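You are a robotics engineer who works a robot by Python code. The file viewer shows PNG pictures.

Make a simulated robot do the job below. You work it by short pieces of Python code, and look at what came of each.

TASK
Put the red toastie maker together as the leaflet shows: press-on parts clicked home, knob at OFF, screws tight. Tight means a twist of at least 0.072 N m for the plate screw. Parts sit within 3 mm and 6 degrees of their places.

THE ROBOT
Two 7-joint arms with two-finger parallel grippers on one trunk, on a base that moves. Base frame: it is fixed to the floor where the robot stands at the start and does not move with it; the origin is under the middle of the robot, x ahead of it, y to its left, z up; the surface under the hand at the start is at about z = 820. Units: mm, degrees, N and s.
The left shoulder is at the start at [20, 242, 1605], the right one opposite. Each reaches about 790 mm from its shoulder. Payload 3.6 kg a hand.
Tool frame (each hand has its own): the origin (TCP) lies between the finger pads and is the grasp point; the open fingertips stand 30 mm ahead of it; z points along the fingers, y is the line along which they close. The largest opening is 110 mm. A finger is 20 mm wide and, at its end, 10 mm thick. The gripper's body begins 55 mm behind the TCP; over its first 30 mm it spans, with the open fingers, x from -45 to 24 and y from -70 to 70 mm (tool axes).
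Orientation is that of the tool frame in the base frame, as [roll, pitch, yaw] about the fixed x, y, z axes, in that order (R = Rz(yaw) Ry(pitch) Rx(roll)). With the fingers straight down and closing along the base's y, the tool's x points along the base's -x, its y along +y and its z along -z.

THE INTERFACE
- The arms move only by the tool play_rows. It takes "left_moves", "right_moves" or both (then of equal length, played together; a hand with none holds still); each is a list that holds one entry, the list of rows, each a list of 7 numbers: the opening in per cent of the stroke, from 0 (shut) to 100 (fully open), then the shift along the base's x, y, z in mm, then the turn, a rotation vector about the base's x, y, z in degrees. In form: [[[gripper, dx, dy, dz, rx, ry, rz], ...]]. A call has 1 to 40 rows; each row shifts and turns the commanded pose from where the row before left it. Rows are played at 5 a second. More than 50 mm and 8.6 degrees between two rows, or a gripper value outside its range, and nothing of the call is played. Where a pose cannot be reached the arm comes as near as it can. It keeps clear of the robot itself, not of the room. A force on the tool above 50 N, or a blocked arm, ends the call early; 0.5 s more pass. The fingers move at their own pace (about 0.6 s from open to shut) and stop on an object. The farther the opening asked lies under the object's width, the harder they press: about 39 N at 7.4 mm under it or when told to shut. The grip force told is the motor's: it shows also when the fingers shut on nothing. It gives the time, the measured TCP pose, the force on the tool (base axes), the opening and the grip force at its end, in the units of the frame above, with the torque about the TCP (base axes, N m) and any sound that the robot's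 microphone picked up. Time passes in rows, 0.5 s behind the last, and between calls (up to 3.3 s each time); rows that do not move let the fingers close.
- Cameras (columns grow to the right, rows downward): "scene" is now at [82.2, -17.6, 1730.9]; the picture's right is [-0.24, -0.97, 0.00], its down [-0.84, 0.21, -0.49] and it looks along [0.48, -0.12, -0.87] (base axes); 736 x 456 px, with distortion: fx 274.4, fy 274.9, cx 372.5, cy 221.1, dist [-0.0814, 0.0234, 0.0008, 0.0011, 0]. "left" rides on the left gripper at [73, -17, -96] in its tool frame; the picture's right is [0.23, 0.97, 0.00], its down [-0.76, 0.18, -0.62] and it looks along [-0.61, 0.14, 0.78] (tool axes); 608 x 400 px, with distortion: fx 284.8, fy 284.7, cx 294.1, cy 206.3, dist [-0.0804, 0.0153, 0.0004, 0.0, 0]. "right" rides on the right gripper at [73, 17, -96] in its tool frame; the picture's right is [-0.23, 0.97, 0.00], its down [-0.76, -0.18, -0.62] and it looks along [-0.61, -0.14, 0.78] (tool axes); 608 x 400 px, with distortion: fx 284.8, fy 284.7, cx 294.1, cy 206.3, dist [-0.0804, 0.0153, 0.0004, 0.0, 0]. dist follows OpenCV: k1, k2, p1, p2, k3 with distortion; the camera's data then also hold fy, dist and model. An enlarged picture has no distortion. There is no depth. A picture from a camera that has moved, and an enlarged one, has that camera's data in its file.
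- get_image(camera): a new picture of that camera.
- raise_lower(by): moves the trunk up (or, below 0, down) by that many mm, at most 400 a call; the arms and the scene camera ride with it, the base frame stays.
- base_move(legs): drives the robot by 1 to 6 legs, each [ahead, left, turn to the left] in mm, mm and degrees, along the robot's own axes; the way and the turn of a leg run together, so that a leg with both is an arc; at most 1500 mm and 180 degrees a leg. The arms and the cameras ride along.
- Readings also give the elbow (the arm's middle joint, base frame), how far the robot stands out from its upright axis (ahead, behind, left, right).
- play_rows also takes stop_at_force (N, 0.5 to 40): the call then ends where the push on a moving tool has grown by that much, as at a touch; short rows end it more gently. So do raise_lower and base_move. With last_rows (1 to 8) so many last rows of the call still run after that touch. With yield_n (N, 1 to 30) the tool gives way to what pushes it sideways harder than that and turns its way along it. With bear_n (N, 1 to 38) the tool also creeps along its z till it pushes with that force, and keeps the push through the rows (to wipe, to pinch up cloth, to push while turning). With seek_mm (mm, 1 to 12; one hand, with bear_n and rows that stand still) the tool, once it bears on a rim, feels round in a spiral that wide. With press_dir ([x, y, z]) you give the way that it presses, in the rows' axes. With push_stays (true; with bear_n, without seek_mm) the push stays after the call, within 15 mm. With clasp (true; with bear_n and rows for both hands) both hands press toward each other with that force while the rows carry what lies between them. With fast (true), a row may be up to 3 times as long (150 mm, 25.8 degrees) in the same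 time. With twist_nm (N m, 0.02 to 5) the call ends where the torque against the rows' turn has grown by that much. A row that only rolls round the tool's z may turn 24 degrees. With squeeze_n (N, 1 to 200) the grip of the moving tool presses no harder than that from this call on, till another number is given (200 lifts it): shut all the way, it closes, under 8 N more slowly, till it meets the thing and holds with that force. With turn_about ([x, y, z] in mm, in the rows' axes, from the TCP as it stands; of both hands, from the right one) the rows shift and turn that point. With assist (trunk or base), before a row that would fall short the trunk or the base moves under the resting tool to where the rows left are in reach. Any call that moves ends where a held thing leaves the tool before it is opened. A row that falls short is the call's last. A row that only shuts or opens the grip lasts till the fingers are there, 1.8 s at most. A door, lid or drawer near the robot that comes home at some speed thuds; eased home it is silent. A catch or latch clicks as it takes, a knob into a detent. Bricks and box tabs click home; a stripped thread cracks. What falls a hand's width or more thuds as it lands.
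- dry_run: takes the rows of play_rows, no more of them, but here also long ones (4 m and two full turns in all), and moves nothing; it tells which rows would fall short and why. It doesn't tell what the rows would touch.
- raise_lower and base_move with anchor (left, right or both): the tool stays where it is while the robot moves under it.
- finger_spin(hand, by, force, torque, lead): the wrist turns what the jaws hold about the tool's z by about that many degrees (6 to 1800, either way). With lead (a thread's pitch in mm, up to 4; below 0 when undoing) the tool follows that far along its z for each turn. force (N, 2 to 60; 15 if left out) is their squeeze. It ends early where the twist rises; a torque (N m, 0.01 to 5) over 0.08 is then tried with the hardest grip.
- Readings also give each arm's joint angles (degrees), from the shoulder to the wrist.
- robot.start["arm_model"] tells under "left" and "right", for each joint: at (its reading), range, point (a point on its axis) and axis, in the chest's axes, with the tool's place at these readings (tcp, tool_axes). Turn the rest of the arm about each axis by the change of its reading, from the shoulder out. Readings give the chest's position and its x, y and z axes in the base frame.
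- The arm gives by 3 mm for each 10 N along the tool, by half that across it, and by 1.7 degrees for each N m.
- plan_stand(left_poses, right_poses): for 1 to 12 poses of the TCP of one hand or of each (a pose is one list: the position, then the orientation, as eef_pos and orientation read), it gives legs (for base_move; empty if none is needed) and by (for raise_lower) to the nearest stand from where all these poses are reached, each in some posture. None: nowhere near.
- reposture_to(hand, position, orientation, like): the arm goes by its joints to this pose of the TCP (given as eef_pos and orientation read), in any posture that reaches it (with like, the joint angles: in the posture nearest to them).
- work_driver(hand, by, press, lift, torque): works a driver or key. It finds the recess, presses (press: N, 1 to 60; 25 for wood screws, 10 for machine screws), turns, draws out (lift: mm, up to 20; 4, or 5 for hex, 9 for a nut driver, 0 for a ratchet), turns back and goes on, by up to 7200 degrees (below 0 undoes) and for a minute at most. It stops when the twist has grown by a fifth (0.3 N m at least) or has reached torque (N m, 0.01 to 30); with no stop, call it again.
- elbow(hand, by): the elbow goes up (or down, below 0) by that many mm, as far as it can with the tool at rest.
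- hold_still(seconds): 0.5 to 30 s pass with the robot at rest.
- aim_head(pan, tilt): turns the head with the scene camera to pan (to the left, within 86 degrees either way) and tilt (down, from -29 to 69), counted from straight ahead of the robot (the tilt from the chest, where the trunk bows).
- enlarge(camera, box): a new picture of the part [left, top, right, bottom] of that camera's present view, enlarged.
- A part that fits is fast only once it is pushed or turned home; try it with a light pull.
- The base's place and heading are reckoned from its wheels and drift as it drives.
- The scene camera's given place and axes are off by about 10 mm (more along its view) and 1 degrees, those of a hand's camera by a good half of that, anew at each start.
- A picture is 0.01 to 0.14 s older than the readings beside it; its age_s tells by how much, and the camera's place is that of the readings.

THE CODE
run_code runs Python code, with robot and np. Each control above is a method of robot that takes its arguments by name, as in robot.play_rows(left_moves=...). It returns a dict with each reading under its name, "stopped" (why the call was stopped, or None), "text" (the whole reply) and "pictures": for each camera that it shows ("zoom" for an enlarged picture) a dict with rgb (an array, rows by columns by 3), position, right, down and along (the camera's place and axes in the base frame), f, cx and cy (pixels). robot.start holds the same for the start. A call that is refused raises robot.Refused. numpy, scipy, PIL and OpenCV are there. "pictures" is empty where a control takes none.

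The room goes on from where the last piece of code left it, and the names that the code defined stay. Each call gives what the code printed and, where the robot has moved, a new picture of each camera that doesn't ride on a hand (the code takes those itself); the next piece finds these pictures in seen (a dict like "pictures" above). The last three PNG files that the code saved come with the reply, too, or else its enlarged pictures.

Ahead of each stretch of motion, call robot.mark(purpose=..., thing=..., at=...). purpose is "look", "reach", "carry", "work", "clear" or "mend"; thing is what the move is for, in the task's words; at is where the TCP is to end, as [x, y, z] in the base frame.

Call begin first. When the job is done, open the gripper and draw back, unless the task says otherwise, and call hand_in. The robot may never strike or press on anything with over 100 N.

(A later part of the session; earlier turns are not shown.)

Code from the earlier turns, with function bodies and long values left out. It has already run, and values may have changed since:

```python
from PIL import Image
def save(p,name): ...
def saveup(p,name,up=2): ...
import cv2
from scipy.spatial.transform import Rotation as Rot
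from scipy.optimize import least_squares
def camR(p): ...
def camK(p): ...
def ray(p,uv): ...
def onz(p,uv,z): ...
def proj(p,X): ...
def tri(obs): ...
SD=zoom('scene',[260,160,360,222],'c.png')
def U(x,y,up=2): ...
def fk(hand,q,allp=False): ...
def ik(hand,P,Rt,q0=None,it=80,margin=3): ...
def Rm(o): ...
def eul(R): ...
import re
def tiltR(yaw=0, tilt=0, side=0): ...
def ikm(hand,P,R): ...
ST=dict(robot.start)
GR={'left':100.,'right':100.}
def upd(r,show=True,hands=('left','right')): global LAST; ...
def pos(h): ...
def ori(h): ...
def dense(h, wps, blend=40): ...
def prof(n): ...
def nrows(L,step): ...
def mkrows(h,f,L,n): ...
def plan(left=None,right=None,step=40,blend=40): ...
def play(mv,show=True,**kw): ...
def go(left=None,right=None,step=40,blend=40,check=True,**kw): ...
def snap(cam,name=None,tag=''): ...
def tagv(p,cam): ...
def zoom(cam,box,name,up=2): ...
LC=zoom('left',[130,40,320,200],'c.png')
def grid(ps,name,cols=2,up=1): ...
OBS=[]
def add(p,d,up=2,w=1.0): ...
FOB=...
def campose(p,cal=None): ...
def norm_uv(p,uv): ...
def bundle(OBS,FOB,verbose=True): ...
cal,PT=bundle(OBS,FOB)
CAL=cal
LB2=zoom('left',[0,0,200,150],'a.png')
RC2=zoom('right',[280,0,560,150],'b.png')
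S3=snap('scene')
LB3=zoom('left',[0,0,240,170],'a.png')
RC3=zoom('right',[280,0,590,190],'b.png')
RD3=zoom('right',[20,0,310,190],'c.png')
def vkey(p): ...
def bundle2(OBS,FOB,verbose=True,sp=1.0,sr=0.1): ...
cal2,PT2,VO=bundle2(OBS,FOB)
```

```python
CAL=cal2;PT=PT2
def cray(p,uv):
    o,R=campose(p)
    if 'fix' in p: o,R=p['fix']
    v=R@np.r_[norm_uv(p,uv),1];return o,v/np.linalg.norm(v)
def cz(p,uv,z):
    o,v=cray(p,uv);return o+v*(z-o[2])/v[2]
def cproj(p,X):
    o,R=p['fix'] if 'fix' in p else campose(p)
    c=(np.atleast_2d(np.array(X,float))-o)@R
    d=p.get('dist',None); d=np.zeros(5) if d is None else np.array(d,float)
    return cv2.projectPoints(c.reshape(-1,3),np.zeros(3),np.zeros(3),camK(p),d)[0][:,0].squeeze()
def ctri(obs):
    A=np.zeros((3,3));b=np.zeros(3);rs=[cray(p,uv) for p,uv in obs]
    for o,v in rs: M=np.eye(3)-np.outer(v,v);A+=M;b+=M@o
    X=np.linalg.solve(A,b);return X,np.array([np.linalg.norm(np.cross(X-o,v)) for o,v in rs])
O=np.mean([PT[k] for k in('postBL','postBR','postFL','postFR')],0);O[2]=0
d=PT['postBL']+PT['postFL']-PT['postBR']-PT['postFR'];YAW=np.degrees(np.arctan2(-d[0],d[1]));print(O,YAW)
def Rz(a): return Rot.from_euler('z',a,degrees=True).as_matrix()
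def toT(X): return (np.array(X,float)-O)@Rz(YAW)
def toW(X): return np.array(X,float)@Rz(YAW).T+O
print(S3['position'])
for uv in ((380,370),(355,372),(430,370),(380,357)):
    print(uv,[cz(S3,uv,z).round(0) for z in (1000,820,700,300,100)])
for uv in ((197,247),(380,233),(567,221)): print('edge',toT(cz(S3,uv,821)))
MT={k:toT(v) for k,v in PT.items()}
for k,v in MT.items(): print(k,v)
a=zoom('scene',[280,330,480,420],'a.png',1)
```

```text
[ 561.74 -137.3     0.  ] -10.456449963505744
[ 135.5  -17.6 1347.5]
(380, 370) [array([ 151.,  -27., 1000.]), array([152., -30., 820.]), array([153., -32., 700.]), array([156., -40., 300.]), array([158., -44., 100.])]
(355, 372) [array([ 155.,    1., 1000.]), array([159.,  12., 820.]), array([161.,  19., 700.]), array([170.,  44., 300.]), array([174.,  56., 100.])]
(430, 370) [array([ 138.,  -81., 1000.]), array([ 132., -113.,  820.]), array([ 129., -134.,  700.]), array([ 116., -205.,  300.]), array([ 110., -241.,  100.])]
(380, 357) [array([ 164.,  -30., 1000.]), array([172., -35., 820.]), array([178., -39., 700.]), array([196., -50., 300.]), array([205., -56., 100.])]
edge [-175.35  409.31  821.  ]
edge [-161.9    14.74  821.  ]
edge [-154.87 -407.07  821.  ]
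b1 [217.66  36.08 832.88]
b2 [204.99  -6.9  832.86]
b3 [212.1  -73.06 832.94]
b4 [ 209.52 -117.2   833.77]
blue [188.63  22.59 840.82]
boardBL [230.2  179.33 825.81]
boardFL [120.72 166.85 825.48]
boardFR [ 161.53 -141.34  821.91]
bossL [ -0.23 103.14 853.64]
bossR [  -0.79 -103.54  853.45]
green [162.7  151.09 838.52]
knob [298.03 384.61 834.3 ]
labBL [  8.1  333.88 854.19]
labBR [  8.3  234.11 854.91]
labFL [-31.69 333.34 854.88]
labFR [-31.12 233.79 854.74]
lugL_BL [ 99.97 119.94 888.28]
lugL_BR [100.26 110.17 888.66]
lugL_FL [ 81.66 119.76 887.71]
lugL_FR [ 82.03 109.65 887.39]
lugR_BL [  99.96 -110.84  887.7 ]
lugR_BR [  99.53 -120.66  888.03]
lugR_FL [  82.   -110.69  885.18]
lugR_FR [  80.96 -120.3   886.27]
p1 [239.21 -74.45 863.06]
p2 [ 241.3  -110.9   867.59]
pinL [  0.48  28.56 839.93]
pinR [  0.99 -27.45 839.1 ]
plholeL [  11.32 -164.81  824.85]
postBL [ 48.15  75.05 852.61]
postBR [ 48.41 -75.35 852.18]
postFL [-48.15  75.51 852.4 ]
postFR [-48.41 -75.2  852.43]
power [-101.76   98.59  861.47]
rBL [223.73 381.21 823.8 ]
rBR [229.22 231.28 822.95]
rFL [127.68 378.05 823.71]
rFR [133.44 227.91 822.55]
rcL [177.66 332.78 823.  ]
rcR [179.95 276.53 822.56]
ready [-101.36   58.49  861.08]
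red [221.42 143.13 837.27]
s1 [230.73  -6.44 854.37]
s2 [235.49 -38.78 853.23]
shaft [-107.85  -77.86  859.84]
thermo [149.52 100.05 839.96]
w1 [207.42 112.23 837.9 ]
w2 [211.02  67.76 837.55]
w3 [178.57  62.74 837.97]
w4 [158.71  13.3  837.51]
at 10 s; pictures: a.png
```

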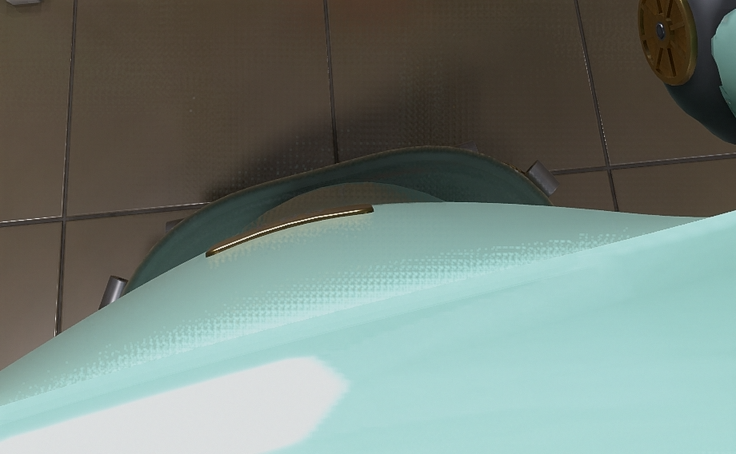

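```python
def dry(h,wps):
    p0,R0_=pos(h),ori(h);rows=[]
    for p,R in wps:
        p=np.array(p,float);rows.append([GR[h]]+(p-p0).tolist()+Rot.from_matrix(R@R0_.T).as_rotvec(degrees=True).tolist());p0,R0_=p,R
    return robot.dry_run(**{h+'_moves':[rows]})['text']
def short(t):
    return 'ok' if t.startswith('every') else t[t.find('('):][:110]
for tilt,yaw in ((0,0),(0,-45),(20,0),(30,0)):
  for (y,z) in ((-78,895),(98,895)):
    for x in (230,260,290,320):
        print('near',tilt,yaw,x,y,short(dry('left',[([450,150,930],tiltR(yaw,tilt)),([x,y,z+30],tiltR(yaw,tilt)),([x,y,z-10],tiltR(yaw,tilt))])))
```

```text
near 0 0 230 -78 (row 2: the arm would meet the robot's body; short by 77.0 mm and 0.0 degrees; the last pose is in reach with 
near 0 0 260 -78 (row 2: the arm would meet the robot's body; short by 15.0 mm and 0.0 degrees; another posture of the arm reac
near 0 0 290 -78 ok
near 0 0 320 -78 ok
near 0 0 230 98 (row 2: the arm would meet the robot's body; short by 37.0 mm and 0.0 degrees; the last pose is in reach with 
near 0 0 260 98 (row 2: the arm would meet the robot's body; short by 9.0 mm and 0.0 degrees; another posture of the arm reach
near 0 0 290 98 ok
near 0 0 320 98 ok
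near 0 -45 230 -78 (row 2: the arm would meet the robot's body; short by 68.0 mm and 0.0 degrees; the last pose is in reach with 
near 0 -45 260 -78 (row 2: the arm would meet the robot's body; short by 24.0 mm and 0.0 degrees; another posture of the arm reac
near 0 -45 290 -78 ok
near 0 -45 320 -78 ok
near 0 -45 230 98 ok
near 0 -45 260 98 ok
near 0 -45 290 98 ok
near 0 -45 320 98 ok
near 20 0 230 -78 (row 2: the arm would meet the robot's body; short by 113.0 mm and 0.0 degrees; the last pose is in reach with
near 20 0 260 -78 (row 2: the arm would meet the robot's body; short by 77.0 mm and 0.0 degrees; the last pose is in reach with 
near 20 0 290 -78 (row 2: the arm would meet the robot's body; short by 22.0 mm and 0.0 degrees; the last pose is in reach with 
near 20 0 320 -78 ok
near 20 0 230 98 (row 2: joint 4 at its end (1 is at the shoulder); short by 61.0 mm and 0.0 degrees; the last pose is in reach
near 20 0 260 98 (row 2: the arm would meet the robot's body; short by 28.0 mm and 0.0 degrees; the last pose is in reach with 
near 20 0 290 98 ok
near 20 0 320 98 ok
near 30 0 230 -78 (row 2: the arm would meet the robot's body; short by 147.0 mm and 0.0 degrees; the last pose is in reach with
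near 30 0 260 -78 (row 2: the arm would meet the robot's body; short by 122.0 mm and 0.0 degrees; the last pose is in reach with
near 30 0 290 -78 (row 2: the arm would meet the robot's body; short by 78.0 mm and 0.0 degrees; the last pose is in reach with 
near 30 0 320 -78 (row 2: the arm would meet the robot's body; short by 10.0 mm and 0.0 degrees; another posture of the arm reac
near 30 0 230 98 (row 2: joint 4 at its end (1 is at the shoulder); short by 89.0 mm and 0.0 degrees; the last pose is in reach
near 30 0 260 98 (row 2: joint 4 at its end (1 is at the shoulder); short by 49.0 mm and 0.0 degrees; the last pose is in reach
near 30 0 290 98 (row 2: the arm would meet the robot's body; short by 21.0 mm and 0.0 degrees; the last pose is in reach with 
near 30 0 320 98 ok
at 10 s; pictures: scene
```

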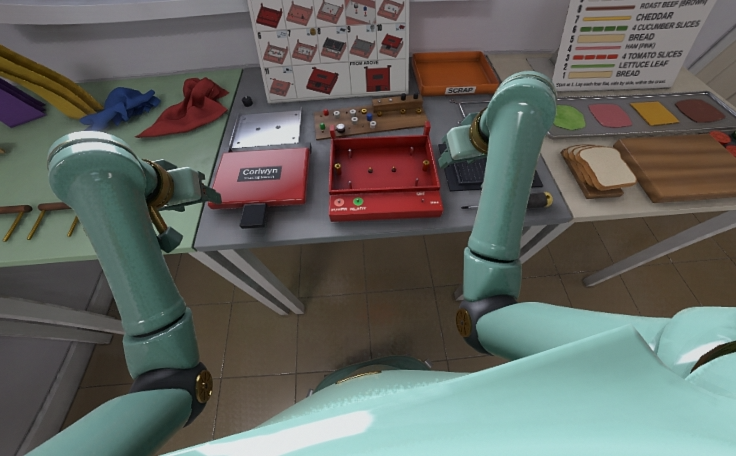

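```python
def farlim(h,y,z,R):
    lo,hi=500,800
    while hi-lo>6:
        m=(lo+hi)/2
        if dry(h,[([m,y,z+30],R),([m,y,z],R)]).startswith('every'): lo=m
        else: hi=m
    return lo
for h,y,z,t in (('left',385,852,0),('left',385,852,15),('left',385,852,25),('left',385,852,35),('left',143,858,0),('left',68,858,0),('left',36,858,0),('right',-7,858,0),('right',-7,880,0),('right',-7,880,15),('right',-110,858,0)):
    print(h,y,z,t,farlim(h,y,z,tiltR(0,t)))
```

```text
left 385 852 0 617.1875
left 385 852 15 664.0625
left 385 852 25 692.1875
left 385 852 35 715.625
left 143 858 0 631.25
left 68 858 0 612.5
left 36 858 0 598.4375
right -7 858 0 593.75
right -7 880 0 598.4375
right -7 880 15 645.3125
right -110 858 0 626.5625
at 10 s; pictures: scene
```

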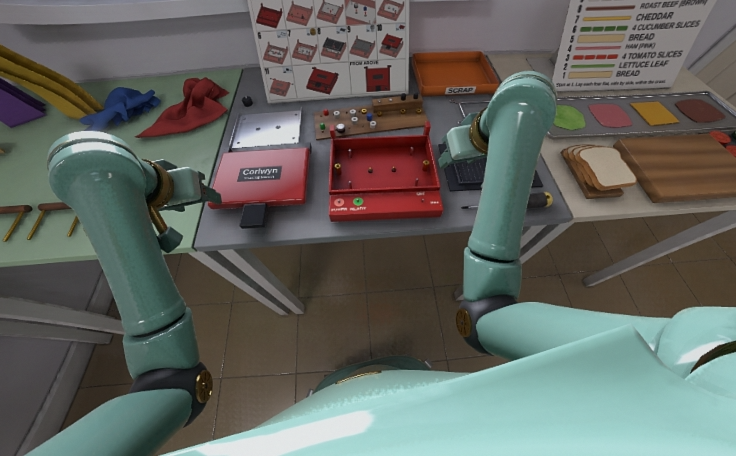

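```python
def hyp(S,hd):
    def f(X,yaw=0,tilt=0):
        X=np.array(X,float);d=np.r_[X[:2]-np.array(S),0]@Rz(hd);return np.array([d[0]+1.3,d[1]-0.8,X[2]]),tiltR(yaw-hd,tilt)
    return f
def rep(t): 
    m=re.search(r'row (\d+): ([^;]*); short by ([\d.]+)',t)
    return 'ok' if t.startswith('every') else (m.groups() if m else t)
for S,hd in (((-375,0),-22),((-375,30),-22),((-380,20),-28),((-370,40),-18)):
    f=hyp(S,hd);print(S,hd)
    for yaw in (-10,-30,-50):
        print('  yaw',yaw,'knob pick',rep(dry('left',[f([298,385,900],yaw),f([310,388,853],yaw)])),
          'place',rep(dry('left',[f([60,100,930],yaw),f([-108,-78,925],yaw),f([-118,-78,880],yaw)])),
          'lamp',rep(dry('left',[f([60,100,930],yaw),f([-102,99,920],yaw),f([-112,99,880],yaw)])))
    print('  b4',rep(dry('left',[f([210,-117,900],-30),f([215,-120,855],-30)])),'s2',rep(dry('left',[f([235,-39,920],-30),f([240,-42,880],-30)])),
      'element',rep(dry('right',[f([195,-250,900],0),f([195,-250,851],0)])),'plate',rep(dry('right',[f([11,-268,860],0),f([0,0,920],0),f([0,0,885],0)])))
```

```text
(-375, 0) -22
  yaw -10 knob pick ok place ('2', "the arm would meet the robot's body", '9.0') lamp ('2', 'joint 4 at its end (1 is at the shoulder)', '63.0')
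  yaw -30 knob pick ok place ('2', "the arm would meet the robot's body", '14.0') lamp ('2', 'joint 4 at its end (1 is at the shoulder)', '63.0')
  yaw -50 knob pick ok place ('2', "the arm would meet the robot's body", '5.0') lamp ('2', 'joint 4 at its end (1 is at the shoulder)', '62.0')
  b4 ok s2 ok element ('1', 'the arm is stretched', '14.0') plate ok
(-375, 30) -22
  yaw -10 knob pick ok place ok lamp ('2', 'joint 4 at its end (1 is at the shoulder)', '40.0')
  yaw -30 knob pick ok place ok lamp ('2', 'joint 4 at its end (1 is at the shoulder)', '40.0')
  yaw -50 knob pick ok place ok lamp ('2', 'joint 4 at its end (1 is at the shoulder)', '42.0')
  b4 ok s2 ok element ('1', 'the arm is stretched', '15.0') plate ok
(-380, 20) -28
  yaw -10 knob pick ok place ok lamp ('2', 'joint 4 at its end (1 is at the shoulder)', '77.0')
  yaw -30 knob pick ok place ok lamp ('2', 'joint 4 at its end (1 is at the shoulder)', '77.0')
  yaw -50 knob pick ok place ok lamp ('2', 'joint 4 at its end (1 is at the shoulder)', '77.0')
  b4 ok s2 ok element ('1', 'the arm is stretched', '45.0') plate ('2', "the arm would meet the robot's body", '10.0')
(-370, 40) -18
  yaw -10 knob pick ok place ok lamp ('2', 'joint 4 at its end (1 is at the shoulder)', '13.0')
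  yaw -30 knob pick ok place ok lamp ('2', 'joint 4 at its end (1 is at the shoulder)', '13.0')
  yaw -50 knob pick ok place ok lamp ('2', 'joint 4 at its end (1 is at the shoulder)', '15.0')
  b4 ('2', 'the arm is stretched', '27.0') s2 ok element ('2', 'the arm is stretched', '23.0') plate ok
at 10 s; pictures: scene
```

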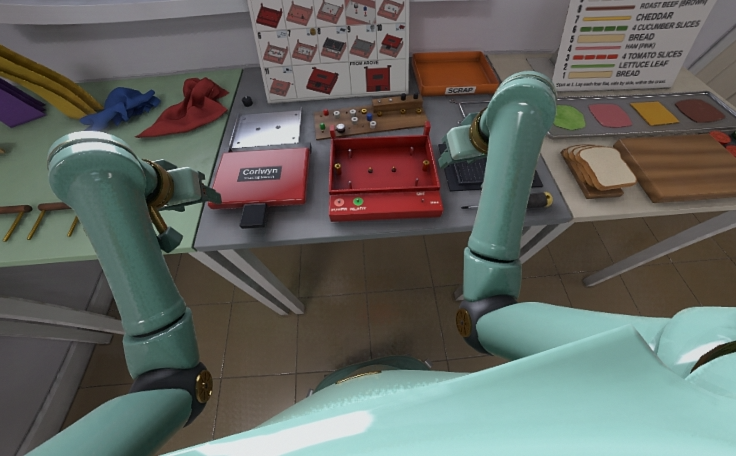

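```python
def test(S,hd,yaws=(-10,-40)):
    f=hyp(S,hd);print(S,hd)
    for yaw in yaws:
        print('  yaw',yaw,'knob pick',rep(dry('left',[f([298,385,900],yaw),f([308,388,853],yaw)])),
          'place',rep(dry('left',[f([60,100,930],yaw),f([-108,-78,915],yaw),f([-118,-80,880],yaw)])),
          'lamp',rep(dry('left',[f([60,100,930],yaw),f([-102,99,915],yaw),f([-112,99,880],yaw)])))
    print('  b2',rep(dry('left',[f([205,-7,900],-30),f([212,-10,855],-30)])),'b4',rep(dry('left',[f([210,-117,900],-30),f([215,-120,855],-30)])),'s2',rep(dry('left',[f([235,-39,920],-30),f([240,-42,880],-30)])),
      'FR',rep(dry('left',[f([60,50,930],-45),f([-48,-75,910],-45),f([-55,-80,870],-45)])),'refl',rep(dry('left',[f([180,215,900],0),f([180,215,855],0),f([0,-90,930],0),f([0,-90,865],0)])),'reflR',rep(dry('right',[f([180,215,900],0),f([180,215,855],0)])))
for S,hd in (((-385,70),-18),((-385,60),-22),((-390,85),-22),((-380,60),-16),((-395,80),-27)): test(S,hd)
```

```text
(-385, 70) -18
  yaw -10 knob pick ok place ok lamp ok
  yaw -40 knob pick ok place ok lamp ok
  b2 ok b4 ('1', 'the arm is stretched', '23.0') s2 ('2', 'the arm is stretched', '18.0') FR ok refl ok reflR ('1', 'joint 2 at its end (1 is at the shoulder)', '155.0')
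(-385, 60) -22
  yaw -10 knob pick ok place ok lamp ok
  yaw -40 knob pick ok place ok lamp ok
  b2 ok b4 ('2', 'the arm is stretched', '44.0') s2 ok FR ok refl ok reflR ('1', 'the arm would meet the other arm', '196.0')
(-390, 85) -22
  yaw -10 knob pick ok place ok lamp ok
  yaw -40 knob pick ok place ok lamp ok
  b2 ok b4 ('1', 'the arm is stretched', '19.0') s2 ('2', 'the arm is stretched', '6.0') FR ok refl ok reflR ('1', 'joint 2 at its end (1 is at the shoulder)', '172.0')
(-380, 60) -16
  yaw -10 knob pick ok place ok lamp ('2', "the arm would meet the robot's body", '4.0')
  yaw -40 knob pick ok place ok lamp ok
  b2 ok b4 ('1', 'joint 2 at its end (1 is at the shoulder)', '22.0') s2 ('2', 'the arm is stretched', '17.0') FR ok refl ok reflR ('1', 'joint 2 at its end (1 is at the shoulder)', '148.0')
(-395, 80) -27
  yaw -10 knob pick ok place ok lamp ok
  yaw -40 knob pick ok place ok lamp ok
  b2 ok b4 ('2', 'the arm is stretched', '40.0') s2 ok FR ok refl ok reflR ('1', 'the arm would meet the other arm', '223.0')
at 10 s; pictures: scene
```

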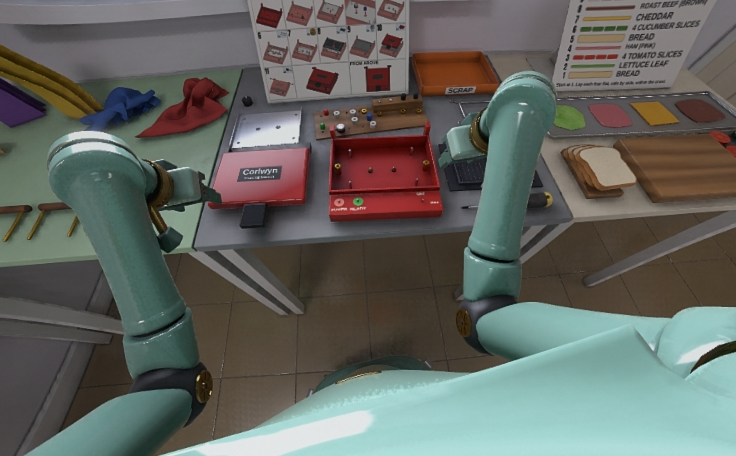

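```python
def arc_to(Sw,hw):
    x,y,h=ST['robot x, y, heading'];dth=hw-h
    d=np.r_[np.array(Sw[:2])-[x,y],0]@Rz(h+dth/2);k=np.sinc(np.radians(dth/2)/np.pi)
    return [float(d[0]/k),float(d[1]/k),float(dth)]
leg=arc_to(toW([-385,70,0]),YAW-18);print(leg)
robot.mark(purpose='reach',thing='knob',at=toW([155,147,941]).round().tolist())
upd(robot.base_move(legs=[leg]))
print(ST['robot x, y, heading'],toT(list(ST['robot x, y, heading'][:2])+[0]),ST['left_elbow'],ST['chest position'])
L4=snap('left','a.png');R4=snap('right','b.png')
```

```text
[189.91737026083828, 50.64091250172721, -28.356449963505742]
t 13.1 stopped: None | 
  left [739.4 -19.7 940. ] [180.   24.7 151.4] F [-0.5 -0.2  0.3] T [-0.01 -0.01 -0.02] w 61.0 g 0.0 q [  24.    1.   -1.  116.   56. -141.   56.]
  right [ 477.2 -457.5  939.3] [180.   24.9 151.4] F [ 0.4 -0.6 -0.4] T [ 0.06  0.02 -0.02] w 49.9 g 0.1 q [  22.   -4.    8.  121.   54. -144.   47.]
[189.9, 6.6, -28.7] [-391.78   74.02    0.  ] [474.4, 134.3, 932.5] [229.9, -17.0, 1223.7]
at 13 s; pictures: scene, a.png, b.png
```

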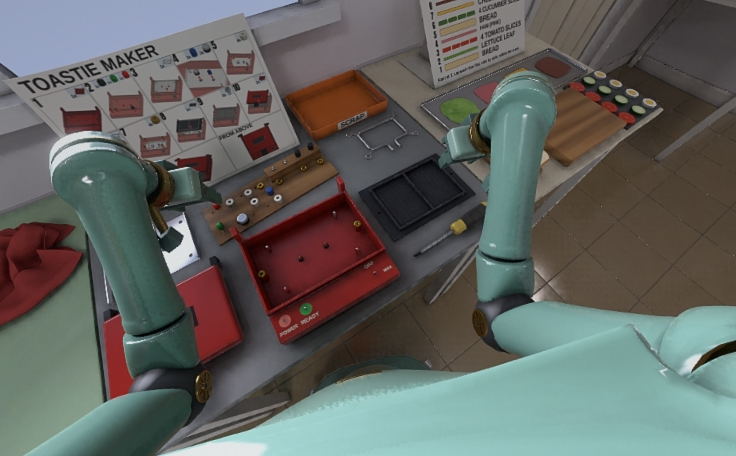

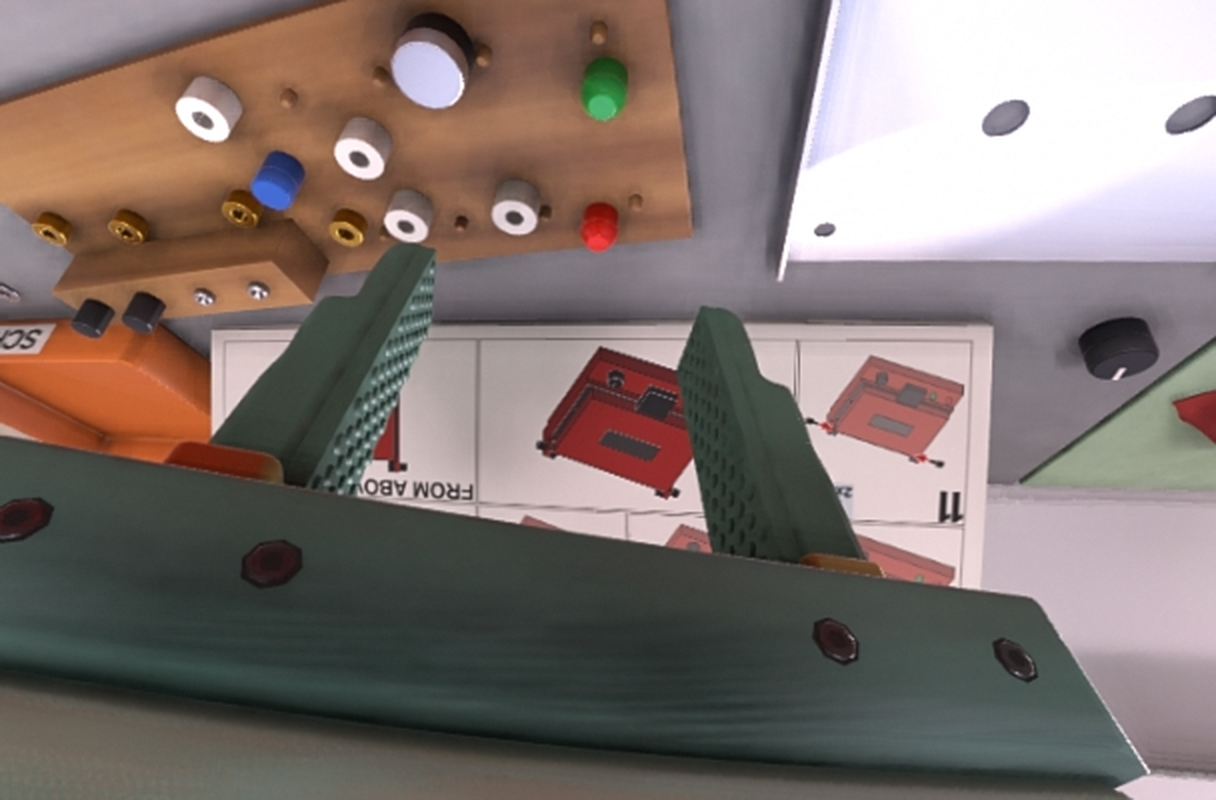

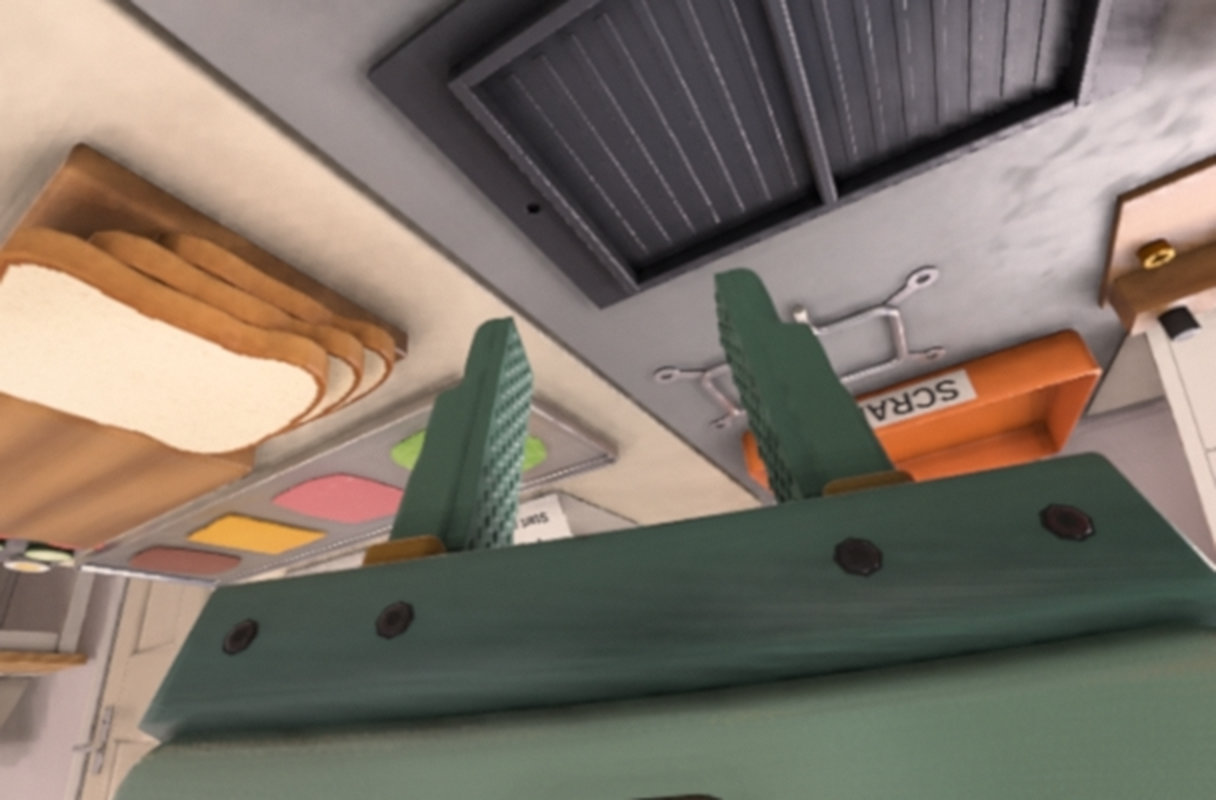

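```python
L4a=zoom('left',[10,0,240,175],'a.png');L4b=zoom('left',[200,0,430,160],'b.png');L4c=zoom('left',[480,30,608,210],None)
S4a=zoom('scene',[225,180,415,345],'c.png');S4b=zoom('scene',[340,105,500,262],None);S4=snap('scene');S4c=zoom('scene',[195,135,345,250],None)
```

```text
at 13 s; pictures: a.png, b.png, c.png
```

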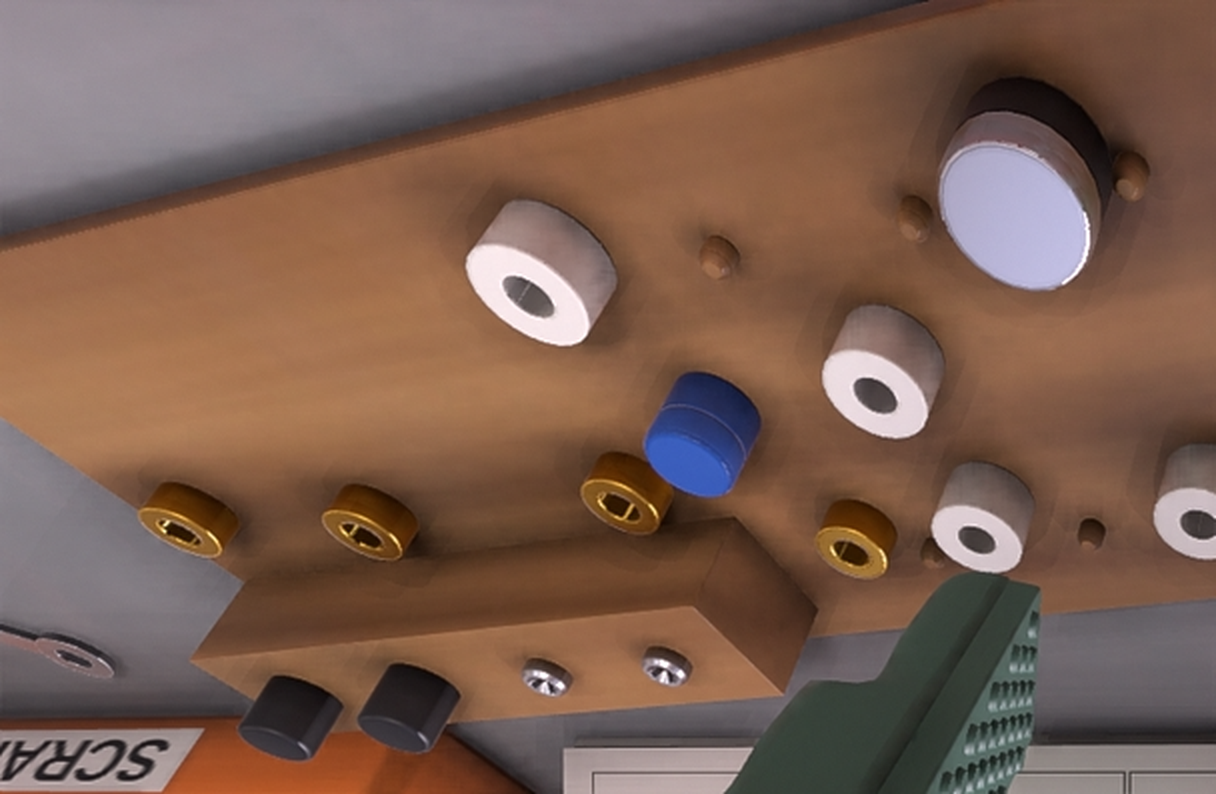

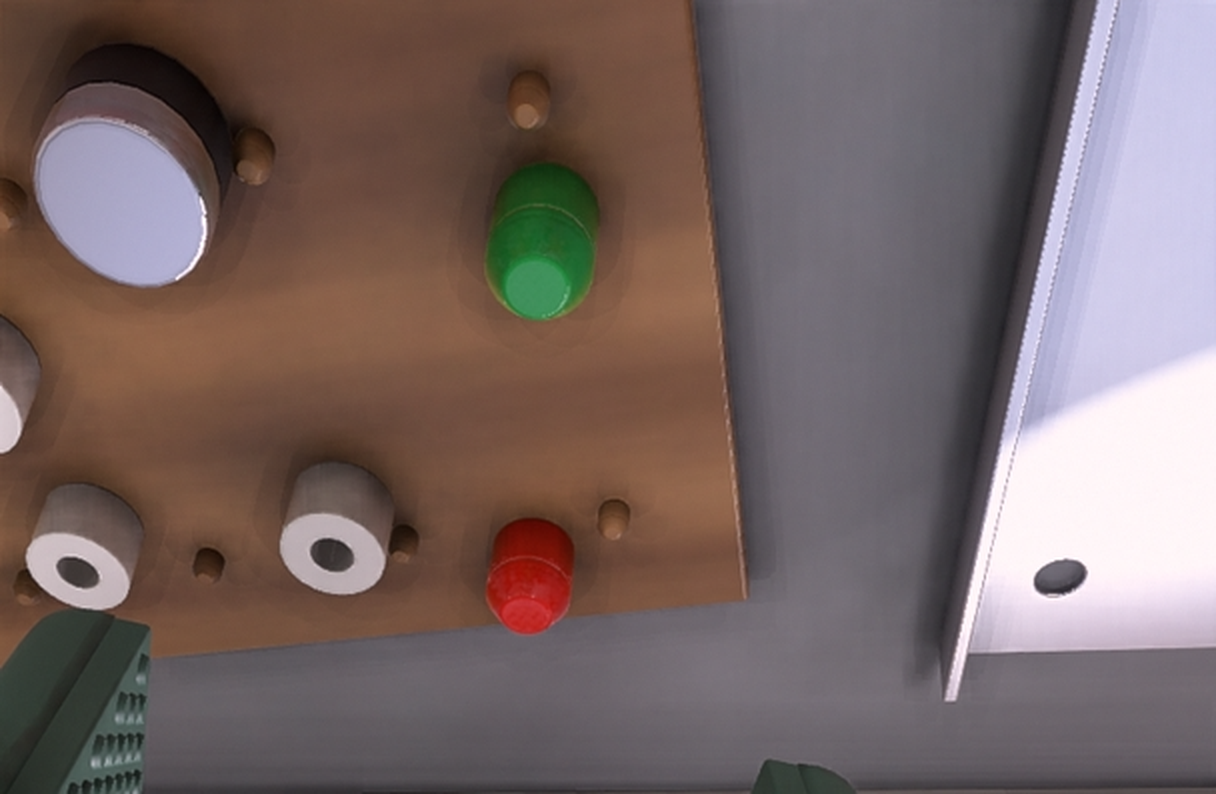

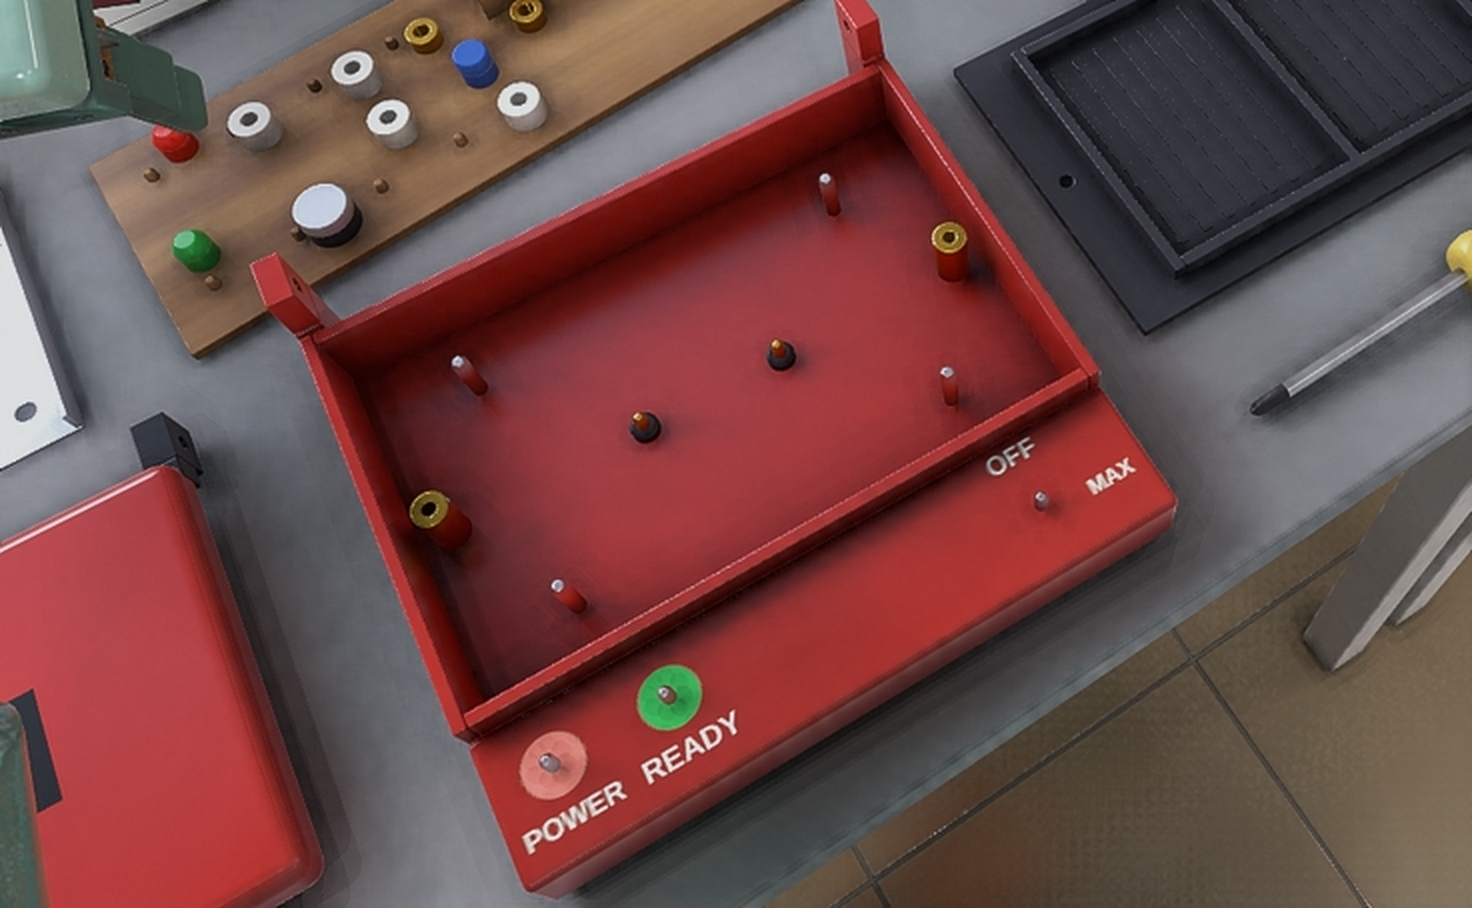

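```python
from scipy.sparse import lil_matrix
for o in OBS: o[0].setdefault('ep',0)
EP=1
for p in (L4,R4,L4a,L4b,L4c,S4a,S4b,S4,S4c): p['ep']=1
_tagv=tagv
def tagv(p,cam):
    _tagv(p,cam);p['ep']=EP;return p
_snap=snap
def snap(cam,name=None,tag=''):
    p=_snap(cam,name,tag);p['ep']=EP;return p
FR={0:np.r_[O[:2],YAW],1:np.r_[O[:2],YAW]}
OBS=[o for o in OBS if o[1] not in('boardFL',) and not(o[1]=='green' and o[0]['cam']=='right')]
add(L4a,dict(w4=(528,297),w3=(875,394),w2=(976,539),w1=(1199,524),thermo=(1016,218),blue=(689,463),b1=(851,551),b2=(620,505),b3=(361,535),b4=(179,534),s1=(665,672),s2=(543,684),p1=(395,730),p2=(275,740)))
add(L4b,dict(green=(537,288),red=(526,614),rBR=(1060,578),boardBL=(742,600)))
add(L4,dict(rcR=(1006,118),rcL=(1192,115),knob=(1124,366)),2,0.5)
add(S4a,dict(postBL=(458,361),postBR=(826,179),postFL=(558,585),postFR=(947,372),bossL=(429,509),bossR=(949,237),pinL=(637,415),pinR=(776,343),power=(544,761),ready=(663,692),shaft=(1041,497),plholeL=(1067,181),w1=(248,119),w2=(351,67),w3=(387,117),w4=(518,99),b1=(421,30),thermo=(320,207),blue=(471,53),green=(187,241),rFR=(25,411)))
def bundle3(verbose=True,sp=1.0,sr=0.1,show=False):
    global CAL,MT,VO
    names=sorted({o[1] for o in OBS});names=[n for n in names if len({vkey(o[0]) for o in OBS if o[1]==n})>1]
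    ob=[o for o in OBS if o[1] in names];ix={n:i for i,n in enumerate(names)}
    X0=np.array([MT[n] if n in MT else toT(ctri([(o[0],o[2]) for o in ob if o[1]==n])[0]) for n in names])
    cams=['left','right','scene'];keys=list(dict.fromkeys(vkey(o[0]) for o in ob));nv=len(keys);ne=len(FR)
    vi=np.array([keys.index(vkey(o[0])) for o in ob]);ei=np.array([o[0]['ep'] for o in ob])
    Rc=np.array([camR(o[0]) for o in ob]);Pc=np.array([o[0]['position'] for o in ob],float);ci=np.array([cams.index(o[0]['cam']) for o in ob]);pi=np.array([ix[o[1]] for o in ob]);nu=np.array([norm_uv(o[0],o[2]) for o in ob]);W=np.array([o[3] for o in ob])
    fR=np.array([camR(o[0]) for o in FOB]);fP=np.array([o[0]['position'] for o in FOB],float);fi=np.array([cams.index(o[0]['cam']) for o in FOB]);fn=np.array([norm_uv(o[0],o[3]) for o in FOB])
    fT=np.array([o[0]['P'] for o in FOB]);fRt=np.array([o[0]['R'] for o in FOB]);fs=np.array([[o[1],o[2],o[0]['w']] for o in FOB],float)
    i1=21;i2=i1+3*ne;i3=i2+6*nv;pg=[ix[k] for k in('postBL','postBR','postFL','postFR')]
    def res(x):
        c=x[:18].reshape(3,6);a,zt,dw=x[18:21];E=x[i1:i2].reshape(-1,3);V=x[i2:i3].reshape(-1,6);X=x[i3:].reshape(-1,3);dR=Rot.from_rotvec(c[:,:3],degrees=True).as_matrix()
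        th=np.radians(E[ei,2]);Y=X[pi];Xw=np.c_[np.cos(th)*Y[:,0]-np.sin(th)*Y[:,1]+E[ei,0],np.sin(th)*Y[:,0]+np.cos(th)*Y[:,1]+E[ei,1],Y[:,2]]
        d=Xw-Pc-V[vi,3:];d=d-np.cross(np.radians(V[vi,:3]),d)
        q=np.einsum('nji,nj->ni',Rc,d)-c[ci,3:];q=np.einsum('nji,nj->ni',dR[ci],q)
        r1=((q[:,:2]/q[:,2:]-nu)*W[:,None]/0.0006).ravel()
        F=fT+np.einsum('nij,nj->ni',fRt,np.c_[fs[:,0]*a,fs[:,1]*(fs[:,2]/2+dw),np.full(len(fs),zt)])
        q=np.einsum('nji,nj->ni',fR,F-fP)-c[fi,3:];q=np.einsum('nji,nj->ni',dR[fi],q)
        r2=((q[:,:2]/q[:,2:]-fn)/0.002).ravel()
        G=X[pg]
        return np.r_[r1,r2,(c[:,:3]/0.7).ravel(),(c[:,3:]/7).ravel(),(a-10)/1,(zt-30)/0.3,dw/0.7,(V[:,:3]/sr).ravel(),(V[:,3:]/sp).ravel(),G[:,:2].sum(0),G[0,0]+G[2,0]-G[1,0]-G[3,0]]
    x0=np.r_[CAL['left'],CAL['right'],CAL['scene'],10,30,0,np.ravel([FR[e] for e in range(ne)]),np.ravel([VO.get(k,np.zeros(6)) for k in keys]),X0.ravel()]
    x=x0.copy();nr=2*len(ob)+2*len(FOB)
    for it in range(8):
        r=res(x);J=np.empty((len(r),len(x)))
        for j in range(len(x)):
            y=x.copy();y[j]+=1e-4;J[:,j]=(res(y)-r)/1e-4
        w=np.ones(len(r));w[:nr]=1/np.sqrt(1+(r[:nr]/1.5)**2) if it>0 else 1
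        dx=np.linalg.solve(J.T@(J*w[:,None])+1e-6*np.eye(len(x)),-J.T@(r*w));x+=dx
        if np.abs(dx).max()<0.02: break
    r=res(x);CAL={c:x[6*i:6*i+6] for i,c in enumerate(cams)};V=x[i2:i3].reshape(-1,6);VO=dict(zip(keys,V))
    for e in range(ne): FR[e]=x[i1+3*e:i1+3*e+3]
    MT.update({n:x[i3:].reshape(-1,3)[i] for n,i in ix.items()})
    if verbose:
        print(CAL,x[18:21],FR);r1=r[:2*len(ob)].reshape(-1,2);print('rms mrad',0.6*np.sqrt((r1**2).mean()))
        for o,e in zip(ob,r1):
            if np.linalg.norm(e)>3.5: print('  off',o[0]['cam'],o[0]['ep'],o[1],e)
        for k,v in list(zip(keys,V))[-4:]:
            p=[o[0] for o in ob if vkey(o[0])==k][0];print(k[0],p.get('P'),v)
    if show: print({k:v.round(1).tolist() for k,v in MT.items()})
def toT(X,ep=None):
    f=FR[EP if ep is None else ep];return (np.array(X,float)-np.r_[f[:2],0])@Rz(f[2])
def toW(X,ep=None):
    f=FR[EP if ep is None else ep];return np.array(X,float)@Rz(f[2]).T+np.r_[f[:2],0]
_campose=campose
def campose(p,cal=None):
    o,R=_campose(p,cal);v=VO.get(vkey(p))
    if v is None: return o,R
    return o+v[3:],Rot.from_rotvec(v[:3],degrees=True).as_matrix()@R
bundle3(show=True)
```

```text
{'left': array([-0.09, -0.41, -0.11,  6.8 ,  3.48,  7.35]), 'right': array([ -0.21,   0.3 ,  -0.01, -10.38,   1.58,  -2.91]), 'scene': array([ 0.17, -0.64, -0.23,  0.4 , -6.29, 13.51])} [ 9.84 29.98  1.  ] {0: array([ 561.43, -137.39,  -10.49]), 1: array([ 558.11, -138.88,  -10.56])}
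rms mrad 0.47641690198798536
  off left 0 knob [-0.55  4.45]
  off right 0 p2 [-0.05 -5.87]
left [490.2 239.4 941.6] [ 0.04  0.02  0.1   1.02 -0.92 -0.25]
right [ 470.6 -269.9  941.5] [-0.01 -0.01 -0.01  0.65  0.52 -0.05]
left [739.4 -19.7 940. ] [-0.    0.12 -0.05 -0.11  0.2   0.14]
scene None [-0.01 -0.01  0.04  0.11 -0.2  -0.35]
{'b1': [217.3, 36.2, 834.4], 'b2': [204.5, -6.7, 834.3], 'b3': [210.9, -72.7, 834.9], 'b4': [209.3, -116.7, 835.3], 'blue': [188.4, 22.5, 841.9], 'boardBL': [230.9, 178.7, 826.2], 'boardFL': [120.7, 166.9, 825.5], 'boardFR': [161.6, -140.8, 823.0], 'bossL': [-0.3, 103.0, 854.4], 'bossR': [-0.4, -103.3, 854.0], 'green': [164.1, 149.9, 838.1], 'knob': [294.5, 383.7, 838.8], 'labBL': [8.1, 333.4, 854.6], 'labBR': [8.3, 233.8, 855.4], 'labFL': [-31.6, 332.9, 855.2], 'labFR': [-31.1, 233.5, 855.2], 'lugL_BL': [99.6, 120.0, 889.1], 'lugL_BR': [99.8, 110.0, 889.6], 'lugL_FL': [81.4, 119.7, 888.5], 'lugL_FR': [81.8, 109.6, 888.2], 'lugR_BL': [99.9, -110.5, 888.6], 'lugR_BR': [99.4, -120.3, 888.9], 'lugR_FL': [81.9, -110.4, 886.2], 'lugR_FR': [80.8, -120.0, 887.2], 'p1': [238.1, -74.1, 865.4], 'p2': [242.5, -110.0, 865.7], 'pinL': [0.5, 28.5, 840.8], 'pinR': [0.8, -27.6, 840.3], 'plholeL': [12.0, -164.5, 825.2], 'postBL': [48.0, 75.0, 853.5], 'postBR': [48.0, -75.3, 853.5], 'postFL': [-48.0, 75.3, 853.0], 'postFR': [-48.0, -75.1, 852.9], 'power': [-101.3, 98.6, 861.7], 'rBL': [223.2, 380.6, 824.8], 'rBR': [228.3, 231.0, 824.4], 'rFL': [127.4, 377.4, 824.4], 'rFR': [132.9, 227.6, 823.6], 'rcL': [177.9, 332.2, 823.0], 'rcR': [178.9, 276.0, 824.0], 'ready': [-101.2, 58.4, 861.8], 'red': [221.7, 142.7, 838.0], 's1': [230.1, -6.2, 855.5], 's2': [234.2, -38.5, 855.4], 'shaft': [-107.7, -78.1, 860.6], 'thermo': [149.0, 100.1, 841.1], 'w1': [206.9, 112.5, 839.2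], 'w2': [210.1, 67.8, 839.1], 'w3': [178.0, 63.0, 838.9], 'w4': [158.3, 13.5, 838.8]}
at 13 s; pictures: none, as the robot has not moved
```

```python
from PIL import ImageDraw
def ortho(p,c,half,z,res=0.1,grid=5,arr=False):
    # top-down view in the table frame: up = +u, left = +v
    hu,hv=(half,half) if np.isscalar(half) else half
    us=c[0]+hu-np.arange(int(2*hu/res)+1)*res;vs=c[1]+hv-np.arange(int(2*hv/res)+1)*res
    UU,VV=np.meshgrid(us,vs,indexing='ij');X=toW(np.c_[UU.ravel(),VV.ravel(),np.full(UU.size,z)],p['ep'])
    o,R=p['fix'] if 'fix' in p else campose(p);q=(X-o)@R;x=q[:,0]/q[:,2];y=q[:,1]/q[:,2];d=p.get('dist')
    if d is not None:
        r2=x*x+y*y;k=1+d[0]*r2+d[1]*r2*r2;x,y=x*k+2*d[2]*x*y+d[3]*(r2+2*x*x),y*k+d[2]*(r2+2*y*y)+2*d[3]*x*y
    im=cv2.remap(np.asarray(p['rgb']).astype(np.uint8),(x*p['f']+p['cx']).reshape(UU.shape).astype('f4'),(y*p.get('fy',p['f'])+p['cy']).reshape(UU.shape).astype('f4'),cv2.INTER_CUBIC)
    if arr: return im
    I=Image.fromarray(im);D=ImageDraw.Draw(I,'RGBA')
    if grid:
        for u in np.arange(np.ceil((c[0]-hu)/grid),np.floor((c[0]+hu)/grid)+1)*grid:
            yy=(c[0]+hu-u)/res;D.line([(0,yy),(I.width,yy)],fill=(0,255,255,60));D.text((2,yy),'%g'%u,fill=(255,255,0))
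        for v in np.arange(np.ceil((c[1]-hv)/grid),np.floor((c[1]+hv)/grid)+1)*grid:
            xx=(c[1]+hv-v)/res;D.line([(xx,0),(xx,I.height)],fill=(0,255,255,60));D.text((xx,2),'%g'%v,fill=(255,255,0))
    return {'rgb':np.array(I)}
def gam(p,g=0.6): return {'rgb':(255*(np.asarray(p['rgb'])/255.)**g).astype(np.uint8)}
def circ(c,r,z,n=40): a=np.linspace(0,2*np.pi,n);return np.c_[c[0]+r*np.cos(a),c[1]+r*np.sin(a),np.full(n,z)]
def overlay(p,lines,up=2,g=1,world=False):
    I=Image.fromarray(gam(p,g)['rgb']);I=I.resize((I.width*up,I.height*up),Image.LANCZOS);D=ImageDraw.Draw(I,'RGBA')
    for L in lines:
        L=np.atleast_2d(np.array(L,float));uv=np.atleast_2d(cproj(p,L if world else toW(L,p['ep'])));uv=(uv+0.5)*up-0.5
        if len(uv)==1: x,y=uv[0];D.line([(x-6,y),(x+6,y)],fill=(0,255,255,220));D.line([(x,y-6),(x,y+6)],fill=(0,255,255,220))
        else: D.line([tuple(a) for a in uv],fill=(0,255,255,170),width=1)
    return {'rgb':np.array(I)}
def zat(cam,XT,half,name=None,world=False,up=2):
    p=robot.get_image(camera=cam)['pictures'][cam];tagv(p,cam)
    X=np.array(XT,float) if world else toW(XT);uv=cproj(p,X);s=half*p['f']/((X-p['position'])@np.array(p['along']));H,W=p['rgb'].shape[:2]
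    s=min(s,H/2-1);sx=min(s*W/H,W/2-1);x=np.clip(uv[0],sx,W-sx);y=np.clip(uv[1],s,H-s)
    return zoom(cam,[x-sx,y-s,x+sx,y+s],name,up)
K4=zat('left',MT['knob']-[0,0,8],25)
grid([gam(ortho(K4,MT['knob'],25,840)),gam(ortho(SD,MT['knob'],25,840)),gam(ortho(LC,MT['knob'],25,840)),gam(ortho(K4,MT['knob'],25,822)),gam(ortho(SD,MT['knob'],25,822)),gam(ortho(LC,MT['knob'],25,822))],'a.png',3)
ln=[]
for k,r,z0,z1 in (('w4',8.5,826,839),('w3',8.5,826,839),('thermo',11,826,841),('blue',7,826,842),('b1',6.5,826,834.4),('b2',6.5,826,834.4),('s1',4,852,855.5),('p1',6,852,865.5)):
    ln+=[circ(MT[k],r,z0),circ(MT[k],r,z1)]
save(overlay(L4a,ln),'b.png')
save(overlay(L4b,[circ(MT[k],r,z) for k in('red','green') for r,z in((7,826),(7,833),(3.5,838))]),'c.png')
```

```text
cell 501 501
at 13 s; pictures: a.png, b.png, c.png
```

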